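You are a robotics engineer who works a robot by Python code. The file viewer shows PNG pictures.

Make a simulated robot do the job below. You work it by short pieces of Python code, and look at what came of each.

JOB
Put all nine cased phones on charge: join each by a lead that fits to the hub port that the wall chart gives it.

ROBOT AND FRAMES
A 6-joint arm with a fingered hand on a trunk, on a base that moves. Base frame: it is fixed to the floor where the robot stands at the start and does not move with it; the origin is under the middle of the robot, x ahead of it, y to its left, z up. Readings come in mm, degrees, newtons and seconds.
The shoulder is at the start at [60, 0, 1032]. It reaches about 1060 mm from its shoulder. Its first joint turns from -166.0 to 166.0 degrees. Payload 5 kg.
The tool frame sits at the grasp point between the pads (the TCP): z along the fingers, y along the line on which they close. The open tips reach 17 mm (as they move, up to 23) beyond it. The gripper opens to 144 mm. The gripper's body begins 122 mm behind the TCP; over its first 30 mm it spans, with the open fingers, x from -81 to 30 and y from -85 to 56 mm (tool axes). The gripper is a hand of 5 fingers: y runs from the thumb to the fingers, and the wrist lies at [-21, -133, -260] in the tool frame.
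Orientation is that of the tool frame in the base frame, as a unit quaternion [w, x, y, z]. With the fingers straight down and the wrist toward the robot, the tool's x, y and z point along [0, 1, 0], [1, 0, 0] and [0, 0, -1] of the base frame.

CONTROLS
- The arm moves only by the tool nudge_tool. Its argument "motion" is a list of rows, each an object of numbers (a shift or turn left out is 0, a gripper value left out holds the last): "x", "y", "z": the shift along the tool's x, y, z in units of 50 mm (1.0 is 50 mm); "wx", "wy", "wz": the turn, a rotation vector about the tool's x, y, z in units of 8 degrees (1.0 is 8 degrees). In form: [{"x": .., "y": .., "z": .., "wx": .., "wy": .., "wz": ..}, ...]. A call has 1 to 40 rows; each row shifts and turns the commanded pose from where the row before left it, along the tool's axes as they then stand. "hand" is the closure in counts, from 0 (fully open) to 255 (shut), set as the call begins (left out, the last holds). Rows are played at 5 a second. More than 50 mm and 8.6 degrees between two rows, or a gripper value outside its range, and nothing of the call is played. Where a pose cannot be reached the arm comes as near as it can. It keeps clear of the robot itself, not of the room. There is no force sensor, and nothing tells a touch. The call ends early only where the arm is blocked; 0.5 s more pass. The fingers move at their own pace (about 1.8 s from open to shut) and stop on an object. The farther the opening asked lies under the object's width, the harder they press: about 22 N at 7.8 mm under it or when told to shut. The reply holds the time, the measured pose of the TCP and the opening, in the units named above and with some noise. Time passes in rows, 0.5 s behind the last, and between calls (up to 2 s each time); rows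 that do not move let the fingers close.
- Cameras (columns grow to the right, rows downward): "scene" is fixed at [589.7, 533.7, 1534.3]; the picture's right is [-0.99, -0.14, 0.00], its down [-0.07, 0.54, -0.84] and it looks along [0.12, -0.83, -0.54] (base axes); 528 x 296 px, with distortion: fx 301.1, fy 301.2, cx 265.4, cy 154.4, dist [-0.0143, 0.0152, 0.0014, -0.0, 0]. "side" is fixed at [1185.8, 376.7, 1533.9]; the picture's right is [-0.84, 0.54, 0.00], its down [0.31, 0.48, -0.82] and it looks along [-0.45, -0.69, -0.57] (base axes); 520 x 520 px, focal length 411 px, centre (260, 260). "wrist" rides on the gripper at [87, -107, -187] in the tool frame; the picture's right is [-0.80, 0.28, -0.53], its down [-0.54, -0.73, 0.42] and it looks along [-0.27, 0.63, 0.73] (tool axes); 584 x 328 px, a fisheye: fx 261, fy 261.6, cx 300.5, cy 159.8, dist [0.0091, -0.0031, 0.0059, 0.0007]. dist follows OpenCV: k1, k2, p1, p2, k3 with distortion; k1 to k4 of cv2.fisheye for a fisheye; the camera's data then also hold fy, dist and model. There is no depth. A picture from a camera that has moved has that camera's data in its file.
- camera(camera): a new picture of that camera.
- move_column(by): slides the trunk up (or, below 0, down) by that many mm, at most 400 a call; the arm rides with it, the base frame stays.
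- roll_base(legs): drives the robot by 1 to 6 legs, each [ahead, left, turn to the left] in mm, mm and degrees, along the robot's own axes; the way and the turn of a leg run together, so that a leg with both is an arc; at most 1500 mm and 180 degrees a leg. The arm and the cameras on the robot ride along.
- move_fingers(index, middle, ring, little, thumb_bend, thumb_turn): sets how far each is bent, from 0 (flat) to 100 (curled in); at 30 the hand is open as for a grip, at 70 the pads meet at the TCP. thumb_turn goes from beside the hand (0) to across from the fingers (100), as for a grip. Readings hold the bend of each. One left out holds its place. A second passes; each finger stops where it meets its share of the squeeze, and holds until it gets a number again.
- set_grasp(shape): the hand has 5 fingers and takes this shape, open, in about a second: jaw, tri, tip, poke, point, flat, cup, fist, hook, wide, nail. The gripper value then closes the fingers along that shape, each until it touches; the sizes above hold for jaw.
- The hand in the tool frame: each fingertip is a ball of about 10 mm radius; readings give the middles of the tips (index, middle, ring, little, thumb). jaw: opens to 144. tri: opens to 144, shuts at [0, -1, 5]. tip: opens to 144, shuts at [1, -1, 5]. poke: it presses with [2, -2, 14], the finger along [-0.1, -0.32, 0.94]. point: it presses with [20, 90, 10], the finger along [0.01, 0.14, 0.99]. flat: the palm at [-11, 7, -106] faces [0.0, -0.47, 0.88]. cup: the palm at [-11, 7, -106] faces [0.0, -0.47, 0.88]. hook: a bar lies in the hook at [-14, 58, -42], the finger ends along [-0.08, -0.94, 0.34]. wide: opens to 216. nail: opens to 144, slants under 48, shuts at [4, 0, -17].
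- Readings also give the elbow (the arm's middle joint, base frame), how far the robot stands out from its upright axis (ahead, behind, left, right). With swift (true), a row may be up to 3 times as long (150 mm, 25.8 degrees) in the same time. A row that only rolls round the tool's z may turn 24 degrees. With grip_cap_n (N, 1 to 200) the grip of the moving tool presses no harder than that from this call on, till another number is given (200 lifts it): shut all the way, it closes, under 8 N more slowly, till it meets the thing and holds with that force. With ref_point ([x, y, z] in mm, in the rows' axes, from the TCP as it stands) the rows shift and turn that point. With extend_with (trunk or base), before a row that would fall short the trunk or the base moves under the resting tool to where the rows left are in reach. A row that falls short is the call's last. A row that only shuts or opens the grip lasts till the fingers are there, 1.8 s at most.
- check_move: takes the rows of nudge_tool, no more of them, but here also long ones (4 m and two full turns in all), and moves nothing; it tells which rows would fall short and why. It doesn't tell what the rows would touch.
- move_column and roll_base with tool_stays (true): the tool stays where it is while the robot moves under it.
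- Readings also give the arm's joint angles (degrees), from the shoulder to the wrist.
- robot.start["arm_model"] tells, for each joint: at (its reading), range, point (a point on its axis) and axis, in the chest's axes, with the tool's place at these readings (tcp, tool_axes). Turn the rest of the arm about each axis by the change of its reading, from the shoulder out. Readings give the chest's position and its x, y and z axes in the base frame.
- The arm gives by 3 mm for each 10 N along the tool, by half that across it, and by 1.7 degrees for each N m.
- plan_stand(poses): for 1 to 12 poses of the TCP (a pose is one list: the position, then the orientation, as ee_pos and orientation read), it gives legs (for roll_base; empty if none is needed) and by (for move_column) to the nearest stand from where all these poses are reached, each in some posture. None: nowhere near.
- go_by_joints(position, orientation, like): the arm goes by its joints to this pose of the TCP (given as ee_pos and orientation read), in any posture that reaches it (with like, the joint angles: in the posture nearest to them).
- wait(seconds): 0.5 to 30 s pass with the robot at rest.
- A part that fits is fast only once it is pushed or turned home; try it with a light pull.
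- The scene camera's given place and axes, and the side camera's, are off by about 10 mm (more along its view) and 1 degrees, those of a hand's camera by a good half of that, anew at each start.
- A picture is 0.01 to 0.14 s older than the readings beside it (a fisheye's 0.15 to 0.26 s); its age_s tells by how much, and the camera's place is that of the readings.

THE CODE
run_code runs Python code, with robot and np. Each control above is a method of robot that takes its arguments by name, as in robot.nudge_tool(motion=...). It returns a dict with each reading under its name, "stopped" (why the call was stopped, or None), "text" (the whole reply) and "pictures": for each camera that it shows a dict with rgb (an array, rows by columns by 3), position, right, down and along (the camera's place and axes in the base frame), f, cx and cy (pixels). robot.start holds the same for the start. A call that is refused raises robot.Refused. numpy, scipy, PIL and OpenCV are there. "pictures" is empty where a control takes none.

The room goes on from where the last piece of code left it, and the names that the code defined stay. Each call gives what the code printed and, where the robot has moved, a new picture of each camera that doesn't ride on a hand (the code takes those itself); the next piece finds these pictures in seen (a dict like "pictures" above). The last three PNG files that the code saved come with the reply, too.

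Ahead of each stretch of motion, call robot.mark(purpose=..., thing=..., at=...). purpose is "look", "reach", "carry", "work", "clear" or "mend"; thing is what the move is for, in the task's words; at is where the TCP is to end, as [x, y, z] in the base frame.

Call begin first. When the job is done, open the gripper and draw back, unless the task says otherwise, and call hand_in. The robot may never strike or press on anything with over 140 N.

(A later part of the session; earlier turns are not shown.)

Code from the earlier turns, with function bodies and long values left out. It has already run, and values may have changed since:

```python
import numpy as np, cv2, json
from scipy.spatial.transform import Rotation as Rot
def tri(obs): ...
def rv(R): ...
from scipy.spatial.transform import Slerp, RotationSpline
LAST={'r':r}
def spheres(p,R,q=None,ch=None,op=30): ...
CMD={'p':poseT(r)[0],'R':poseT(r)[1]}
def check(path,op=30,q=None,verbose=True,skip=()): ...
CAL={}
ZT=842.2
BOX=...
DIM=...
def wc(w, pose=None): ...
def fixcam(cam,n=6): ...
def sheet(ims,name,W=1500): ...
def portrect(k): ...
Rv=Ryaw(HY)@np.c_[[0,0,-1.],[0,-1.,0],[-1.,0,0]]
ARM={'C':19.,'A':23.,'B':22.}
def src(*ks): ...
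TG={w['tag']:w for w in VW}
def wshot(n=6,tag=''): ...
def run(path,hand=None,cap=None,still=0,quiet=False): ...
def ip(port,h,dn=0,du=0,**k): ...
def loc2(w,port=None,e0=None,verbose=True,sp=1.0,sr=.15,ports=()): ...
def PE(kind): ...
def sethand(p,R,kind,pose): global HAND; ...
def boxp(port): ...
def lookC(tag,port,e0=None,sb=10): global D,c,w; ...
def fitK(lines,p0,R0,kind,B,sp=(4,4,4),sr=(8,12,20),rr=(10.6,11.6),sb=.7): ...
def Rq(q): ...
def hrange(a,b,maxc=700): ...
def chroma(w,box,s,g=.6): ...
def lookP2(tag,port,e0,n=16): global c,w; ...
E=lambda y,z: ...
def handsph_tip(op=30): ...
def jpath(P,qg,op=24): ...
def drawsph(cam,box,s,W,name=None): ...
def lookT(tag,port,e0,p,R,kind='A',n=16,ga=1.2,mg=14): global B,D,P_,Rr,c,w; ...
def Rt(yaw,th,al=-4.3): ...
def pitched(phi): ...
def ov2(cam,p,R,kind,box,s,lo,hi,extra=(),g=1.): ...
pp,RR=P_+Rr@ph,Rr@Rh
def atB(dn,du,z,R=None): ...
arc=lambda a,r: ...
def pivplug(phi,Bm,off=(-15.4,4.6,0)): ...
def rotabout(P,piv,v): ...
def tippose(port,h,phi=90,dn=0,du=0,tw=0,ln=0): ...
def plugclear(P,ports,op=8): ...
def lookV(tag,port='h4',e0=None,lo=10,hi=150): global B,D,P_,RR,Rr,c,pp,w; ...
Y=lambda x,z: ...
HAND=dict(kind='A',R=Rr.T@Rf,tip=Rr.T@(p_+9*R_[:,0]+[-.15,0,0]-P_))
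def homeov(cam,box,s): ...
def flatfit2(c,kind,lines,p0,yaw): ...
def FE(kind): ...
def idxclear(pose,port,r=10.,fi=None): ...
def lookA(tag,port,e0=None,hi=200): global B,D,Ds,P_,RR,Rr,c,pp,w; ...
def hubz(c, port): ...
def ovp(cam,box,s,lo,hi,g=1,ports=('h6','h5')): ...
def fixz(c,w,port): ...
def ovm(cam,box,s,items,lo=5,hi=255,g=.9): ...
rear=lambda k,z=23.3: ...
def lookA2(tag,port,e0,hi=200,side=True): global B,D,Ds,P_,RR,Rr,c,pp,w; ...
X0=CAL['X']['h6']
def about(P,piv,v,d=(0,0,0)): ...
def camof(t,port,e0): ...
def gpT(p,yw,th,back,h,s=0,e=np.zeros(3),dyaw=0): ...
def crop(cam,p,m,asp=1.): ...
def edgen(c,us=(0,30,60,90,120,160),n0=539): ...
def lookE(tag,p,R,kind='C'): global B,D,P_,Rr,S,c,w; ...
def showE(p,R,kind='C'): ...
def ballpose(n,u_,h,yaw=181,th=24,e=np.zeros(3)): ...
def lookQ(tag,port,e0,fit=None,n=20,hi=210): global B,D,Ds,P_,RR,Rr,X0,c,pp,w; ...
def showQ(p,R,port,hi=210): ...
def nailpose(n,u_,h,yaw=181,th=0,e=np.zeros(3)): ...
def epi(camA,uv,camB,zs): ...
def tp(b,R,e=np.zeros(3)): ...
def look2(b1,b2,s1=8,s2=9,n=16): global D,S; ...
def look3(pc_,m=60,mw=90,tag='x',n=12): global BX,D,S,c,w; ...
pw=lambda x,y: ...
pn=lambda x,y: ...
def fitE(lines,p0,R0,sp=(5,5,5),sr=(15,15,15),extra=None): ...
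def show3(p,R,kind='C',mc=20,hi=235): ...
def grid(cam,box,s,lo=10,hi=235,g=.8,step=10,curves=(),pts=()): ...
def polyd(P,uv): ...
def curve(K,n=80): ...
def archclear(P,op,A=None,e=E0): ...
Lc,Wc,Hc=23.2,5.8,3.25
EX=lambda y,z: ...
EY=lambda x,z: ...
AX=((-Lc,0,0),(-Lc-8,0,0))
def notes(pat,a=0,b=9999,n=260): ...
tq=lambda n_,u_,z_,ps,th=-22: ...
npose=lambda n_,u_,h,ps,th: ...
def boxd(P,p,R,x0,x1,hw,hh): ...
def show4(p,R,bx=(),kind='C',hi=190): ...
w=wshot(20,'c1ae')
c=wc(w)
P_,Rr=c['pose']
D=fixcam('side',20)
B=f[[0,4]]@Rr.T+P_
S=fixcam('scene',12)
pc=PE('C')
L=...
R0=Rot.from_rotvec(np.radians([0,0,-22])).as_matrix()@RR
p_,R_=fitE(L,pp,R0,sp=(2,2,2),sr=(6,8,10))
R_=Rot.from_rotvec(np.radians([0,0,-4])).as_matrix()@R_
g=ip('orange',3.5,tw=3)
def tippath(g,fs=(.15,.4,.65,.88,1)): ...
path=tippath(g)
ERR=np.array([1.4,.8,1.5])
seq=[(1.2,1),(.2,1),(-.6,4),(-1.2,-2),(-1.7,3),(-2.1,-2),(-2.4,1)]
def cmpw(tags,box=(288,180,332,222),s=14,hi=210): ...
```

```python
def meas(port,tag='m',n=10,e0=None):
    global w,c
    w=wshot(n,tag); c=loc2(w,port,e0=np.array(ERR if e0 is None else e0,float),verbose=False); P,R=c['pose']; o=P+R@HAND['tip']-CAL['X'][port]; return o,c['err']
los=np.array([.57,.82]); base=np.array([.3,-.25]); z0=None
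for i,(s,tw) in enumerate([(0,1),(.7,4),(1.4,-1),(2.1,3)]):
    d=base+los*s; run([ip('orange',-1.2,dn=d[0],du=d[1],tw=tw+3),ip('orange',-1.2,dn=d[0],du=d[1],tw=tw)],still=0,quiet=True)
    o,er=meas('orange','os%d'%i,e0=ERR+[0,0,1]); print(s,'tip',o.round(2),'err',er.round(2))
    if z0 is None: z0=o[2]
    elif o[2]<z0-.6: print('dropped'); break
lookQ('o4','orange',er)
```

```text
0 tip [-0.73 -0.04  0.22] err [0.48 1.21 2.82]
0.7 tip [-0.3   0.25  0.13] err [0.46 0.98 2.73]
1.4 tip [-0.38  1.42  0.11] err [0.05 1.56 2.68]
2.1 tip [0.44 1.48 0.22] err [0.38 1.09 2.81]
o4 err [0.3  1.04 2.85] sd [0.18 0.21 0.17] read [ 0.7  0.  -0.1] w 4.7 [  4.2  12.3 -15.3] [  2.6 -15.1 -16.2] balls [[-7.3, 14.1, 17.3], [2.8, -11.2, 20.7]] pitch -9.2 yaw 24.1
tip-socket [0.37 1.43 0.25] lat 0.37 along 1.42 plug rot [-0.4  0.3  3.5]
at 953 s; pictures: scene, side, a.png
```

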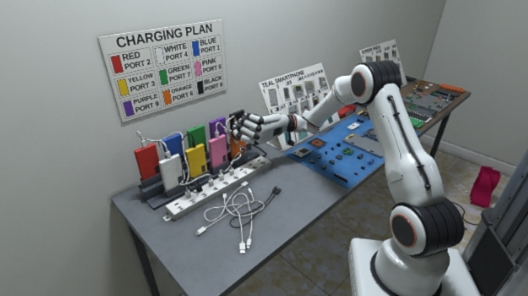

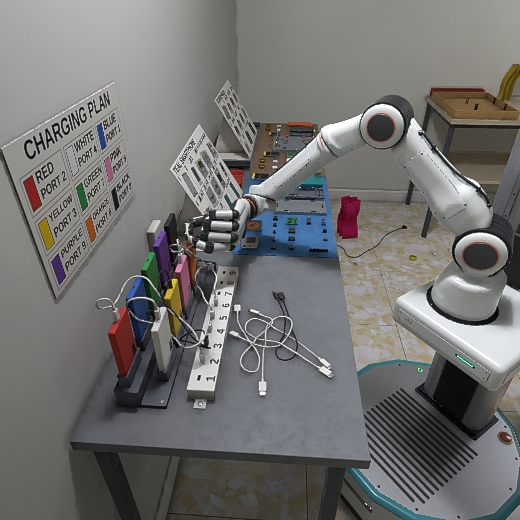

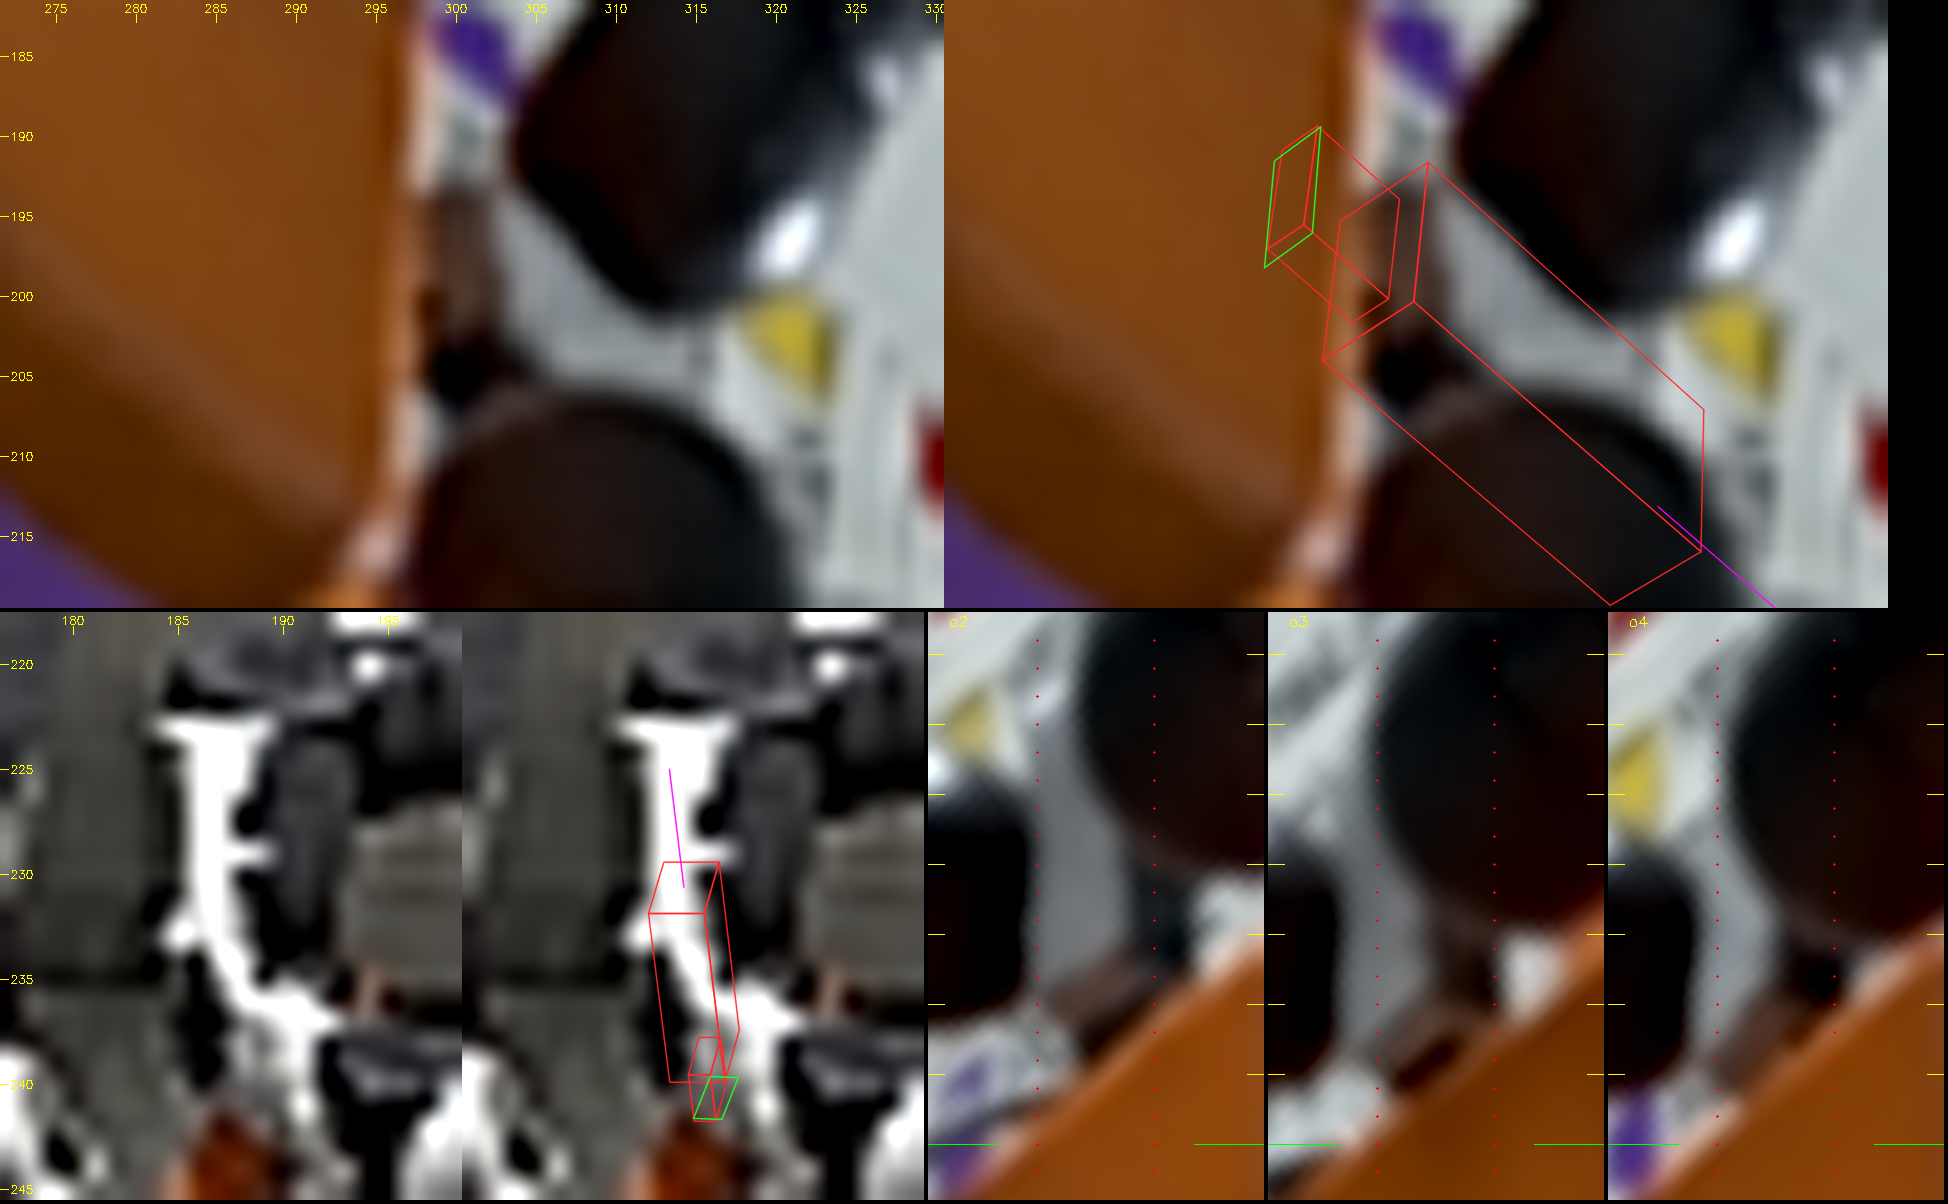

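```python
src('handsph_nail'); W=spheres(P_,Rr,None,None,9); d=np.linalg.norm(np.maximum(0,np.abs(W[:,:3]-X0-[0,0,-70])-[7.35,35,70]),axis=1)-W[:,3]
for i in np.argsort(d)[:6]: print(i,(W[i,:3]-X0).round(1),W[i,3],d[i].round(1))
S=fixcam('scene',24); sheet([grid(c,(255,150,365,260),8,step=10,g=.7),grid(D,(172,205,212,255),18,step=5),grid(S,(222,108,258,148),16,step=5)]+cmpw(['o3','o4']),'a.png',1960)
```

```text
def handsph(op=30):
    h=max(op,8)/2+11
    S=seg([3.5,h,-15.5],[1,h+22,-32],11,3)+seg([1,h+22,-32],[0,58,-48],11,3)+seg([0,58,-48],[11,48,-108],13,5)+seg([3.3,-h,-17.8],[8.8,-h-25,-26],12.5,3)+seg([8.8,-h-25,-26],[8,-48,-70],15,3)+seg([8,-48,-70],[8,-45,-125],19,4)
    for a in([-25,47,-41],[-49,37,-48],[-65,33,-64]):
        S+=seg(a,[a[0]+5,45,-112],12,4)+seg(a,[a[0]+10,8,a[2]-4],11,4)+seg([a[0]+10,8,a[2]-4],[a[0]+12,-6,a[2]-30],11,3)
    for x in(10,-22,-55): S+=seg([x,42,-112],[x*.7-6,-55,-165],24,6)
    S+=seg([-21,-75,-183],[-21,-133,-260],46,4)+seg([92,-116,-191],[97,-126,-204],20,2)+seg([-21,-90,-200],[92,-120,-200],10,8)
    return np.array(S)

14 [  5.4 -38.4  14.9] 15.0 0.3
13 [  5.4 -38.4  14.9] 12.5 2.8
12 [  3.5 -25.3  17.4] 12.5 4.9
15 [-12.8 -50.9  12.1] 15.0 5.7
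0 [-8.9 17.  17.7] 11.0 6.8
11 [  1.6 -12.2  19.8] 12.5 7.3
at 953 s; pictures: a.png
```

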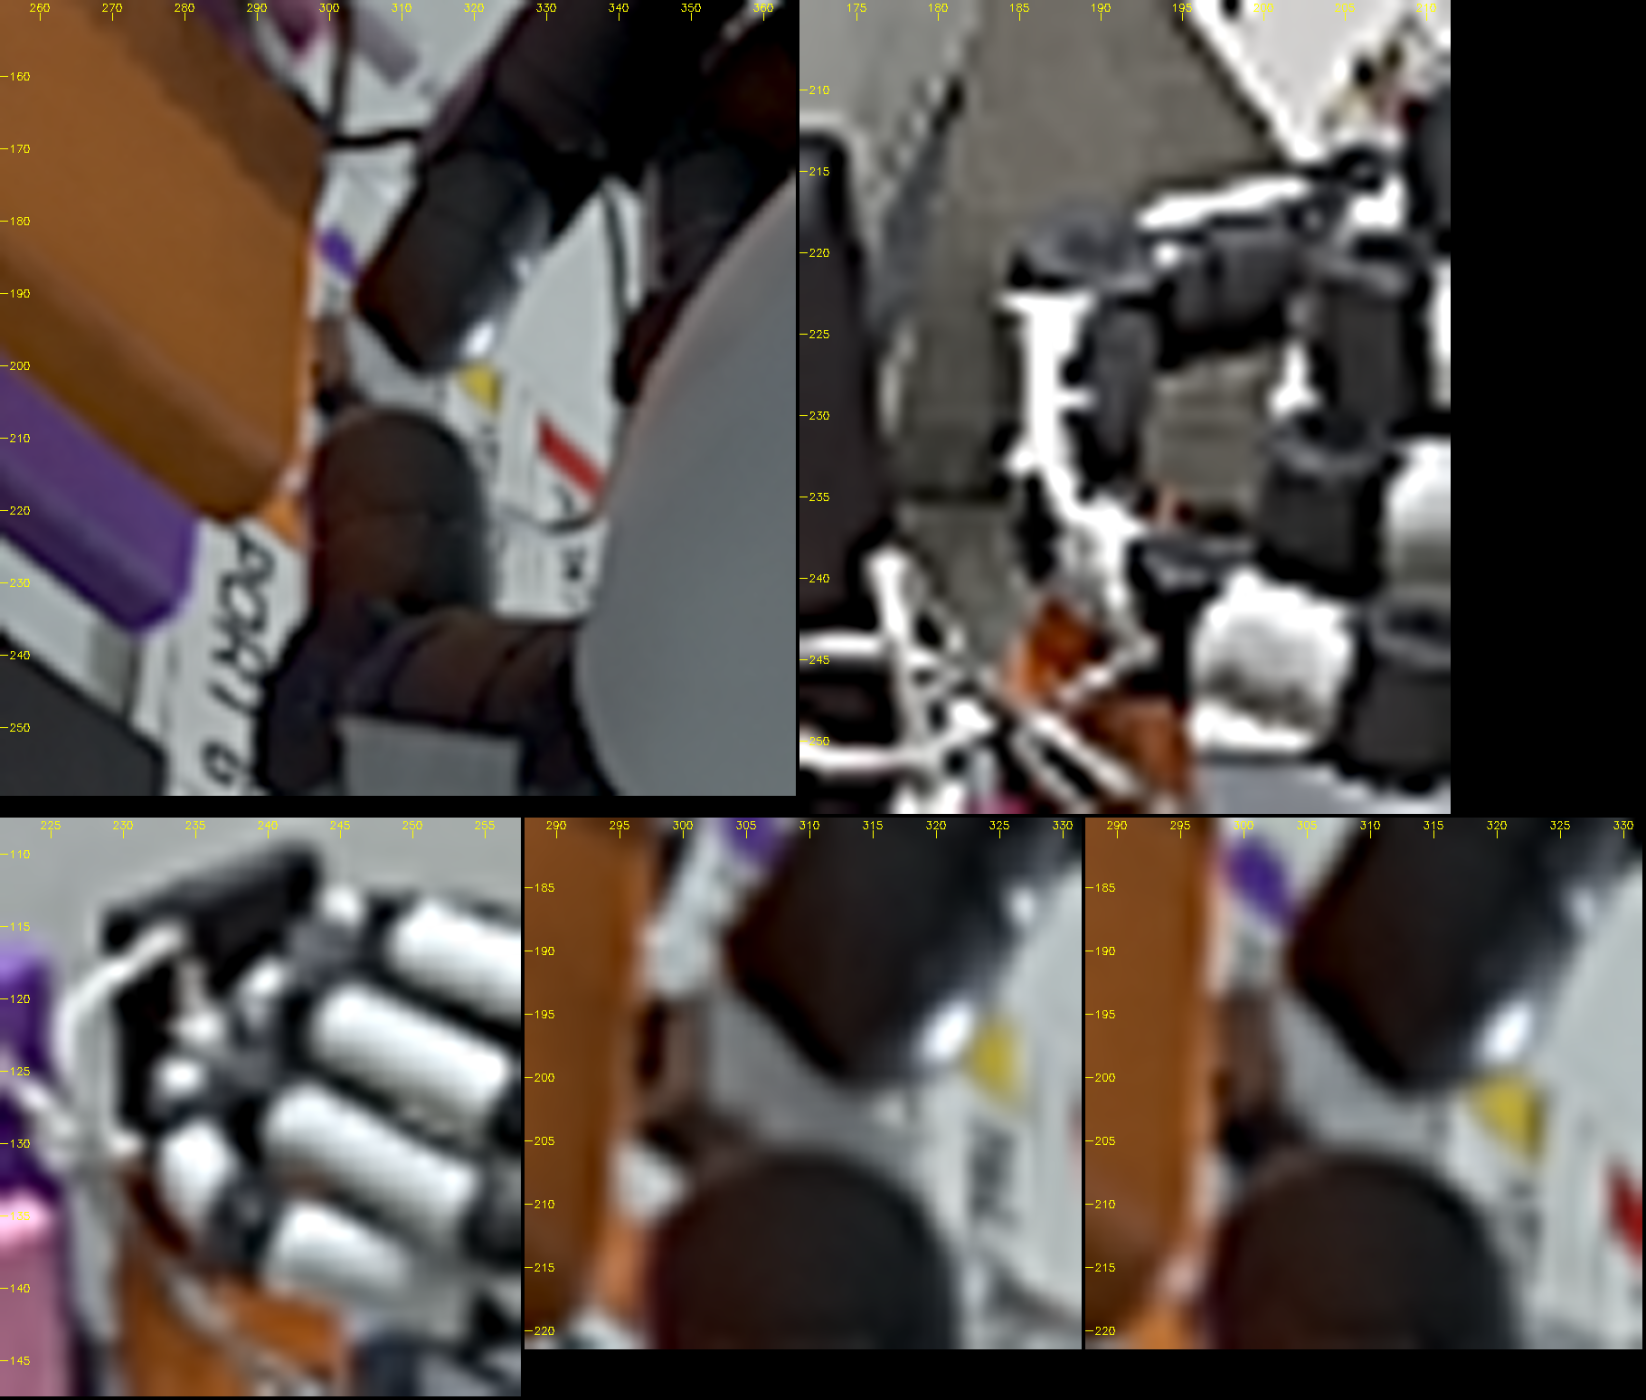

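```python
L=[(c,*EY(-.2,Hc-.3),(302.2,194),.4),(c,*EY(-.2,Hc-.3),(303,201),.4),(c,*EX(-Wc+.4,Hc-.4),(304,193.8),.8),(c,*EX(Wc-.4,-Hc+.4),(299,206.8),.6),(c,*EX(Wc-.4,-Hc+.4),(301,208.3),.6),(c,*EX(Wc-.6,Hc-.5),(304,203),.5),(c,*EX(Wc-.6,Hc-.5),(307,205.7),.6),
   (c,(0,Wc-.3,-Hc),(0,Wc-.3,Hc),(300.5,203.3),.6),(c,(0,-Wc+.3,-Hc),(0,-Wc+.3,Hc),(300.5,193),.5),(c,*EX(-Wc+.4,Hc-.4),(315.5,202),1.2),(D,(-Lc,Wc*-1,-3),(-Lc,-Wc,3),(185,232.8),.6),(D,(-Lc,-Wc,-Hc),(0,-Wc,-Hc),(184.3,232.8),.7)]
def ex(p,R):
    q=np.abs((B-p)@R)[:,1:]; return list((np.linalg.norm(np.maximum(0,q-[4.3,1.75]),axis=1)-10.8)/.9)+[((p+6.5*R[:,0])[2]-X0[2]+.3)/.7]
p_,R_=fitE(L,pp,RR,sp=(2,2,2),sr=(7,9,12),extra=ex); print('tip',(p_+6.5*R_[:,0]-X0).round(1),'rot',np.degrees(rv(R_@Rv.T)).round(1),'balls',((B-p_)@R_).round(1)); showQ(p_,R_,'orange')
```

```text
v [ -0.8  -1.2   0.5 -11.3   5.6   0.3] sd [0.7 1.2 0.7 2.9 3.2 3.1] res [ 0.1 -0.6 -0.4  0.6  0.4 -0.2  0.1  0.3 -0.1 -1.5 -0.4  0.3 -1.4 -1.1  1.7]
p [939.7 154.4 159.3] ypr [-116.3   76.9   60.3]
tip [-1.  -1.   0.9] rot [-11.5   6.2   3.8] balls [[-11.9 -12.1   7.3]
 [-11.1  14.1  -1.1]]
at 953 s; pictures: a.png
```

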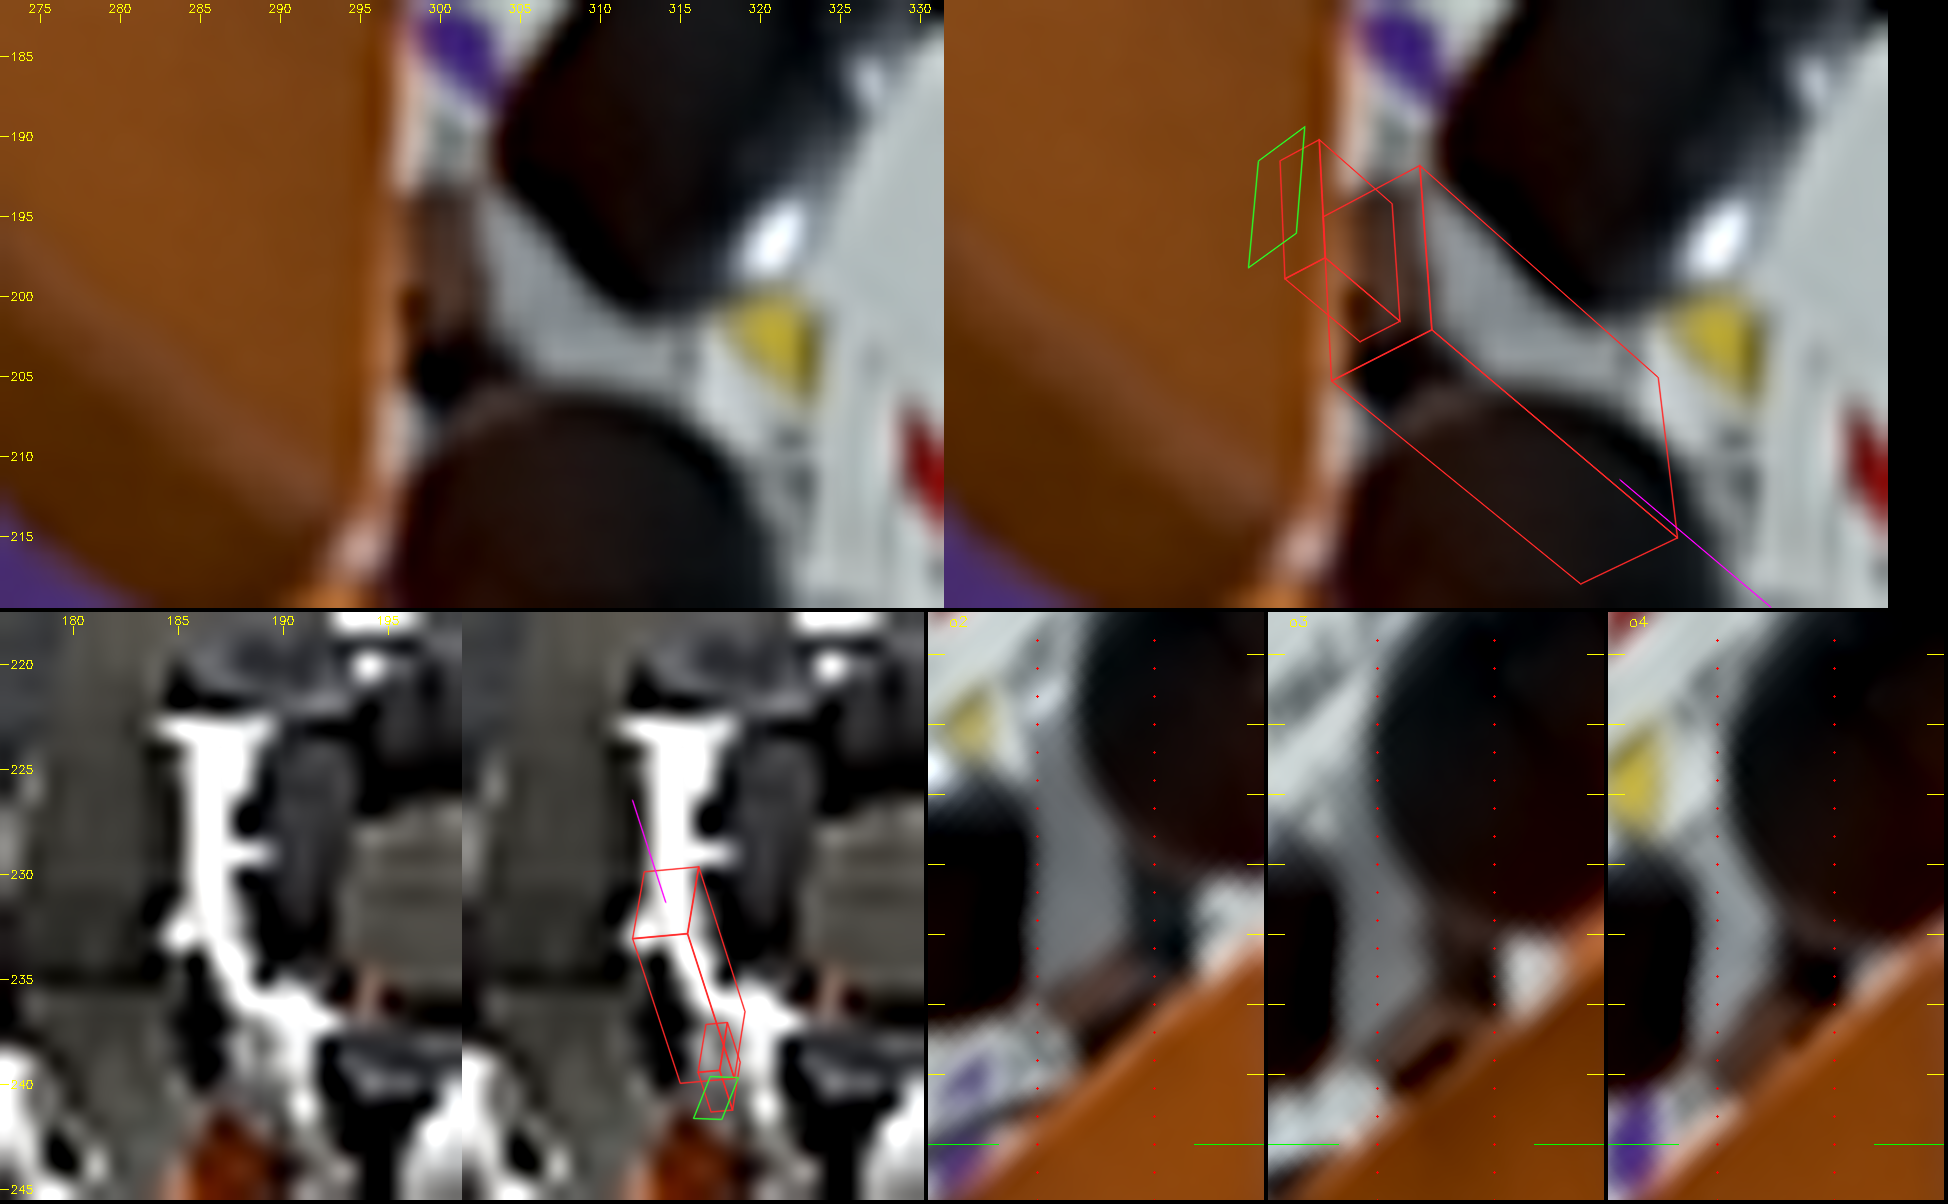

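```python
p0,R0=CMD['p'].copy(),CMD['R'].copy()
run([(p0+d,R0) for d in np.array([[-.4,-.8,.6],[-.9,-1.8,.8],[-1.4,-2.8,.9],[-1.8,-3.6,1.0]])],still=1,quiet=True); w=wshot(12,'o5a')
run([(p0+d,R0) for d in np.array([[-1.7,-3.4,3.],[-1.2,-2.6,5.5],[-.8,-2,7.]])],still=1,quiet=True); lookQ('o5','orange',ERR); sheet(cmpw(['o2','o4','o5a','o5']),'b.png',1300)
```

```text
o5 err [0.09 0.85 1.72] sd [0.19 0.21 0.17] read [ 1.   1.  -1.6] w 3.9 [  4.9  12.4 -14.6] [  2.8 -12.7 -18.6] balls [[-7.6, 12.4, 22.6], [-1.3, -12.2, 25.8]] pitch -9.2 yaw 24.0
tip-socket [-0.67 -0.74  6.12] lat 0.23 along -0.97 plug rot [-0.4  0.3  3.4]
at 955 s; pictures: scene, side, a.png, b.png
```

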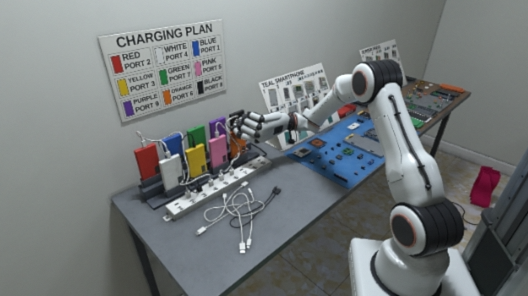

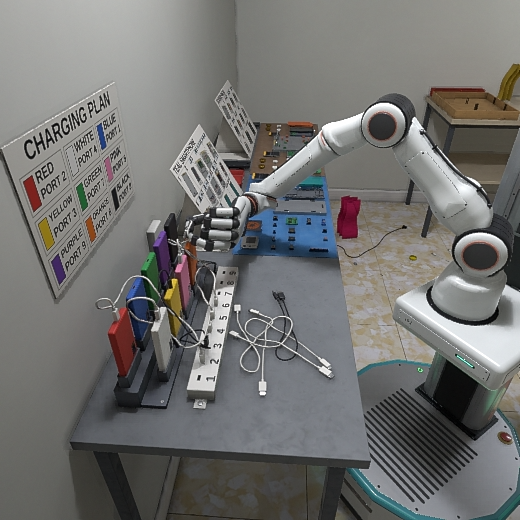

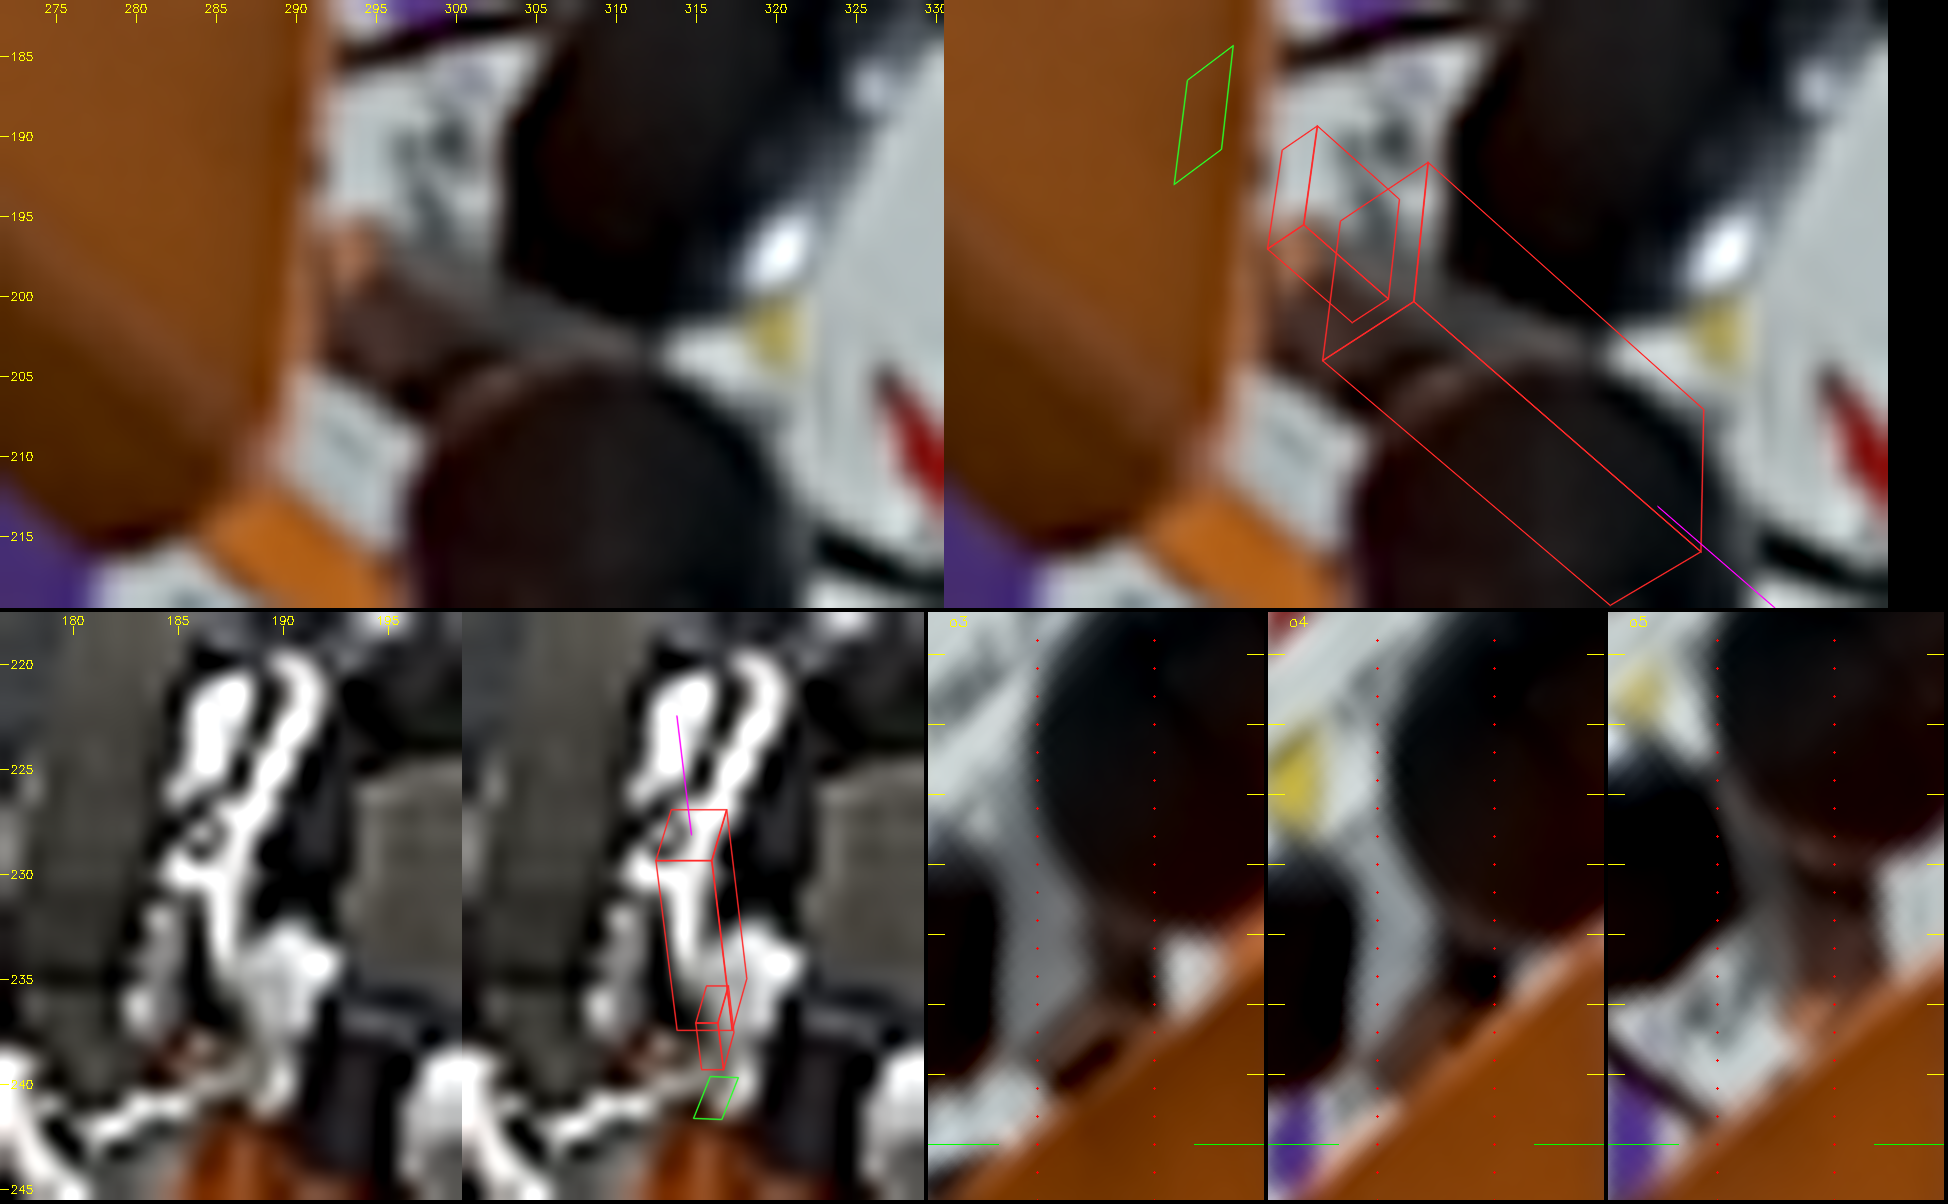

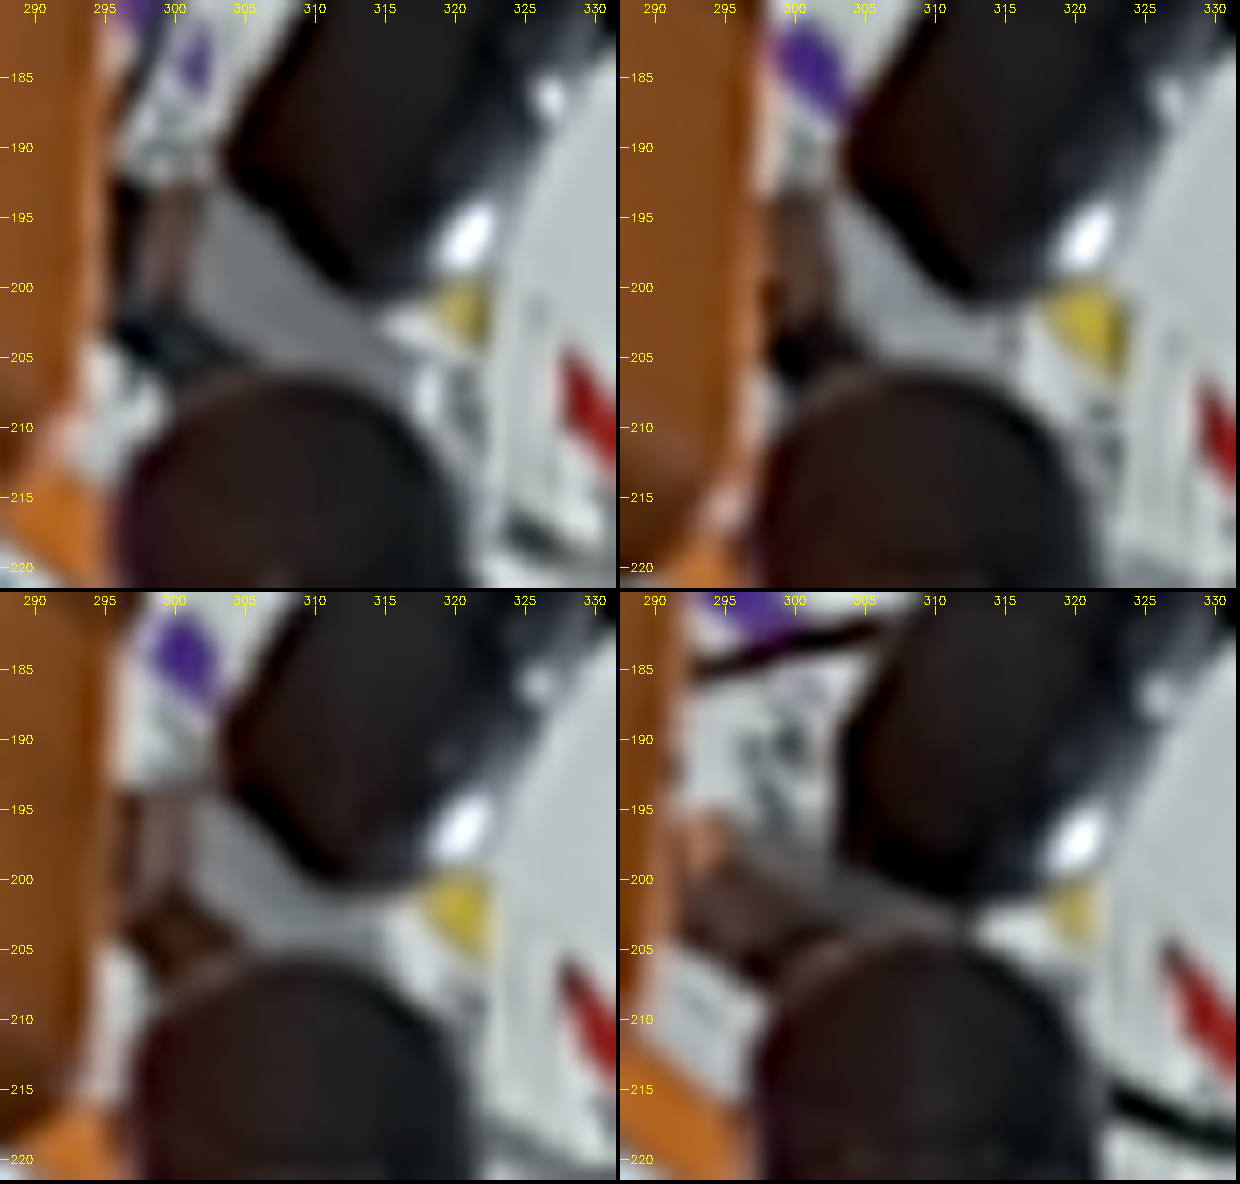

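```python
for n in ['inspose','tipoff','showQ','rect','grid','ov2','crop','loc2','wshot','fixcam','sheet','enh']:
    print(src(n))
print(DIM,ARM)
w=wshot(20,'p0'); c=loc2(w,'orange',e0=np.array(ERR,float),verbose=False); P_,Rr=c['pose']; D=fixcam('side',24); S=fixcam('scene',24); X0=CAL['X']['orange']
f=np.array(LAST['r']['fingertips']); B=f[[0,4]]@Rr.T+P_
print(c['err'],(B-X0).round(1))
from PIL import Image
def big(cam,s): 
    return np.array(Image.fromarray(np.clip(cam['rgb'],0,255).astype('uint8')).resize((int(cam['rgb'].shape[1]*s),int(cam['rgb'].shape[0]*s)),Image.BICUBIC))
Image.fromarray(big(c,3)).save('a.png'); Image.fromarray(big(D,2.6)).save('b.png'); Image.fromarray(big(S,3.4)).save('c.png')
```

```text
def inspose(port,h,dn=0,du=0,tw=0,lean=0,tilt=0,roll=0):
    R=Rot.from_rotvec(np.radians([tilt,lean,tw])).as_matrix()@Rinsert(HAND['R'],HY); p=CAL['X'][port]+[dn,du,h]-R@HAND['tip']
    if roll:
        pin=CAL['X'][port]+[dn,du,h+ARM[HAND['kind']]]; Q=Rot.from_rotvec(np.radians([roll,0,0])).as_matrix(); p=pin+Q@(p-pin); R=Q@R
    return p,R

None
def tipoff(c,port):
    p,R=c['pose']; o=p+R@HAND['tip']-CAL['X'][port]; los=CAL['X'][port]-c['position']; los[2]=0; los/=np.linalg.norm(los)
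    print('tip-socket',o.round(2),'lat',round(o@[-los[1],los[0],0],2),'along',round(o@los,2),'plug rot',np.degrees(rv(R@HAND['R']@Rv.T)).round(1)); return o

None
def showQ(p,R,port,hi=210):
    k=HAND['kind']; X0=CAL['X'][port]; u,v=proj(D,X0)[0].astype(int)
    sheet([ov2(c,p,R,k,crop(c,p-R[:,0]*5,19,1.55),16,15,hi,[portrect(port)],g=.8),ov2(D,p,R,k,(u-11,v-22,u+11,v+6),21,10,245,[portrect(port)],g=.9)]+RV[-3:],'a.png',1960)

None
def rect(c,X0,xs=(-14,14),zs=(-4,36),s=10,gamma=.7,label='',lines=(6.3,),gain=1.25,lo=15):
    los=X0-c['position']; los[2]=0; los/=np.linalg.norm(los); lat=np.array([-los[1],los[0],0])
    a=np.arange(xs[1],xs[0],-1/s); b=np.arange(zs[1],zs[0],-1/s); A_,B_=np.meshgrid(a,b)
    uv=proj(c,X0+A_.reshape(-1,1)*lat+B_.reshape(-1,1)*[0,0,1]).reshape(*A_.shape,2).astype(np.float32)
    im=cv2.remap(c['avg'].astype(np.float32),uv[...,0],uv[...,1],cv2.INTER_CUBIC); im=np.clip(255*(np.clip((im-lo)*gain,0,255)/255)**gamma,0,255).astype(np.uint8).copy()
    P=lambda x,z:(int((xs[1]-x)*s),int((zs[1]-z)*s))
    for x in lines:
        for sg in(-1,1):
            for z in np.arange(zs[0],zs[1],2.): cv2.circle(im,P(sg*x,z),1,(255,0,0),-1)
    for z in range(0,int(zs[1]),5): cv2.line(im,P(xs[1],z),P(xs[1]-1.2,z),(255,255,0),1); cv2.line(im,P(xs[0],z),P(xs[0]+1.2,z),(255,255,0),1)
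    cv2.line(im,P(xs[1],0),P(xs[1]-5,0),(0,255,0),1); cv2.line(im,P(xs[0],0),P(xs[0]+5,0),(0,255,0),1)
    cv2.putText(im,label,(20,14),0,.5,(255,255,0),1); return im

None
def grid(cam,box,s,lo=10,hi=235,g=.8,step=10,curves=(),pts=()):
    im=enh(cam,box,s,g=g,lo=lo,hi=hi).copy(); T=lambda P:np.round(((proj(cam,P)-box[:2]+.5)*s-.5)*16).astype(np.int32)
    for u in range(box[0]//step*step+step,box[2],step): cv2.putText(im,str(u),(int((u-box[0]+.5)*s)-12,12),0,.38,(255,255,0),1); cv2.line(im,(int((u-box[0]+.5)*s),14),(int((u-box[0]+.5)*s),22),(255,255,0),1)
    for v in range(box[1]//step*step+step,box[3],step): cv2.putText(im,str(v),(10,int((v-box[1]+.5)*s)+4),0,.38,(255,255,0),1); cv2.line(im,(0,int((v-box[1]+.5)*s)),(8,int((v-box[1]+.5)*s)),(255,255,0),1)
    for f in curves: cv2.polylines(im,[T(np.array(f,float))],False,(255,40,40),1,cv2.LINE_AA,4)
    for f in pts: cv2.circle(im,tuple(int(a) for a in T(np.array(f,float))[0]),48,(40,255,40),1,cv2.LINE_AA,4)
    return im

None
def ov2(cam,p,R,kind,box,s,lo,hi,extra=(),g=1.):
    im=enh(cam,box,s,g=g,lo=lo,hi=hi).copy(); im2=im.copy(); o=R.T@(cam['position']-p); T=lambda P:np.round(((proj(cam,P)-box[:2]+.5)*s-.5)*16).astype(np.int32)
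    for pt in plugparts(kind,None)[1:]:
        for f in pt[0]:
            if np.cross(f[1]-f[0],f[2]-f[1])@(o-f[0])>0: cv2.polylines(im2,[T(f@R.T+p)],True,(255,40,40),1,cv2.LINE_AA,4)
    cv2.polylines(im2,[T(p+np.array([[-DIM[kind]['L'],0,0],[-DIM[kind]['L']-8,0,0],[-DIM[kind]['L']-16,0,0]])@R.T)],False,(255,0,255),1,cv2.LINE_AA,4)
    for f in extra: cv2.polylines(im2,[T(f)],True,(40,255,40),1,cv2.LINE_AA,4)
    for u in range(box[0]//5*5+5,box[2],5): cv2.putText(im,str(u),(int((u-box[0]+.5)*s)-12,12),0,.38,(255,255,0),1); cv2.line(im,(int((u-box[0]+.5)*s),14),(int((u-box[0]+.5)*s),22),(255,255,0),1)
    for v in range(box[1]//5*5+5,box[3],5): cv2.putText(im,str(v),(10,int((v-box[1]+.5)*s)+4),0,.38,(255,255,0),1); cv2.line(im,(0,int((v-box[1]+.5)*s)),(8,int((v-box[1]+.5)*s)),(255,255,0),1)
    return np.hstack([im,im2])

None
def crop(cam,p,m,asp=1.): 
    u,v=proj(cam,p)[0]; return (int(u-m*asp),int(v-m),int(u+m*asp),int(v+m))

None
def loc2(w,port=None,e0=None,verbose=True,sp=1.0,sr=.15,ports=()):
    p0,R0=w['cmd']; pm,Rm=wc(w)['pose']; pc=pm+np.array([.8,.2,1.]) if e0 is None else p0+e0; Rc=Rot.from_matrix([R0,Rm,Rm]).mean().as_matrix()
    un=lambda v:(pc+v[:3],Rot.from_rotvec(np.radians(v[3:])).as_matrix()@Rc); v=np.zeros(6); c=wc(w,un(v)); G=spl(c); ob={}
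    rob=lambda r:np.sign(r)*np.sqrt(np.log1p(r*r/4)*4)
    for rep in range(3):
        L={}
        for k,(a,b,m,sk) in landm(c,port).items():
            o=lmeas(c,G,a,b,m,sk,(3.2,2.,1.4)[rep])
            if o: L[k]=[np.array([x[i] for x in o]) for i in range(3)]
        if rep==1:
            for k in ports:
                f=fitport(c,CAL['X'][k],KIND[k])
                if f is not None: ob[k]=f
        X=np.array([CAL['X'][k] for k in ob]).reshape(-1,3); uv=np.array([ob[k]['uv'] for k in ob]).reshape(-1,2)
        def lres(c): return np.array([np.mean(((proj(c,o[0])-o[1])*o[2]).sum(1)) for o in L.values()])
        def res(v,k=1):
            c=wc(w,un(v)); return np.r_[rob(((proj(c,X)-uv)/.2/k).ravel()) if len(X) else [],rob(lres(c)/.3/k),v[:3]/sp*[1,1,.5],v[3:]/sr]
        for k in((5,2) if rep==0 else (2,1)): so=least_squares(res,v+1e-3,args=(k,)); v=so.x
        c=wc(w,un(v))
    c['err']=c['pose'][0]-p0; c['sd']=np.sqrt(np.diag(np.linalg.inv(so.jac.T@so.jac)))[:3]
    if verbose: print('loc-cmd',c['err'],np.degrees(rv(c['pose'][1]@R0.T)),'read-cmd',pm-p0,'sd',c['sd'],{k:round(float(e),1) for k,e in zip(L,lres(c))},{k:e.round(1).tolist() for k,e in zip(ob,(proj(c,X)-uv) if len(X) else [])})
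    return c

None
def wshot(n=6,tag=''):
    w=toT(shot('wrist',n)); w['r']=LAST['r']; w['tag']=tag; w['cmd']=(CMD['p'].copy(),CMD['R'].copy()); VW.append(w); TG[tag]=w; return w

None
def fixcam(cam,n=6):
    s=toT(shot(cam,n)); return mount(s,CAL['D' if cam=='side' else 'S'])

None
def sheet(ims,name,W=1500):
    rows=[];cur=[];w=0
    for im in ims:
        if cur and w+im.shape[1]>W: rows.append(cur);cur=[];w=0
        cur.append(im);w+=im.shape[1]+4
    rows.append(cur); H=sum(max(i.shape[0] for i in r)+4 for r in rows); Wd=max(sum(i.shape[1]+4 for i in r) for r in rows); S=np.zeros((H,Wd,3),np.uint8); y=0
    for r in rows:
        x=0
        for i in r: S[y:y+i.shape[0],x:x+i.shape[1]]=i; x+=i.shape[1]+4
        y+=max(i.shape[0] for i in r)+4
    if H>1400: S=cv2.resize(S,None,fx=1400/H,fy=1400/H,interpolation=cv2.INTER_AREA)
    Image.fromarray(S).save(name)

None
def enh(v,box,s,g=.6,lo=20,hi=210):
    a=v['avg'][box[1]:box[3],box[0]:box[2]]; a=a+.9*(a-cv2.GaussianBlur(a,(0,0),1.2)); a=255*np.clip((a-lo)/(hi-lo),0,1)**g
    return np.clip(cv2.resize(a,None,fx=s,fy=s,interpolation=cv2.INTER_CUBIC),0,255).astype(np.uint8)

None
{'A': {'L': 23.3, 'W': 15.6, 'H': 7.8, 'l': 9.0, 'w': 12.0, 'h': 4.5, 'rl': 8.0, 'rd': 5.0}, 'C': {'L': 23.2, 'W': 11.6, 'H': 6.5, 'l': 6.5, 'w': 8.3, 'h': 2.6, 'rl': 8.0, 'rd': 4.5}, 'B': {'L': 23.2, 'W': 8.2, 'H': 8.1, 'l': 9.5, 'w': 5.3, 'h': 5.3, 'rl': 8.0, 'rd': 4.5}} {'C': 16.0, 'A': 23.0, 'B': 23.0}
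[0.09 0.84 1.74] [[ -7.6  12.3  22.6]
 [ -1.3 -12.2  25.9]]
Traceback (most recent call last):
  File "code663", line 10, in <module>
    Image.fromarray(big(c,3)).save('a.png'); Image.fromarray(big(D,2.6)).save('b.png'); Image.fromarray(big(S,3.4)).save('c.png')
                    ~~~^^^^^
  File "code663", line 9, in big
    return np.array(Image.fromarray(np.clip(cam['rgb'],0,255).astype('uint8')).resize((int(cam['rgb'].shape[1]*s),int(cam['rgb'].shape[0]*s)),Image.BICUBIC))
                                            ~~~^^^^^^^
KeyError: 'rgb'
at 955 s; pictures: none, as the robot has not moved
```

```python
def big(cam,s): return cv2.resize(np.clip(cam['avg'],0,255).astype('uint8'),None,fx=s,fy=s,interpolation=cv2.INTER_CUBIC)
Image.fromarray(big(c,3)).save('b.png'); Image.fromarray(big(D,2.6)).save('c.png')
sheet([grid(c,(265,170,335,225),14,15,220,.8,5,[portrect('orange')]),grid(D,(170,218,198,250),24,10,245,.9,5,[portrect('orange')]),grid(S,crop(S,X0+[0,0,15],12),22,10,235,.9,5,[portrect('orange')])],'a.png',1960)
```

```text
at 955 s; pictures: b.png, c.png, a.png
```

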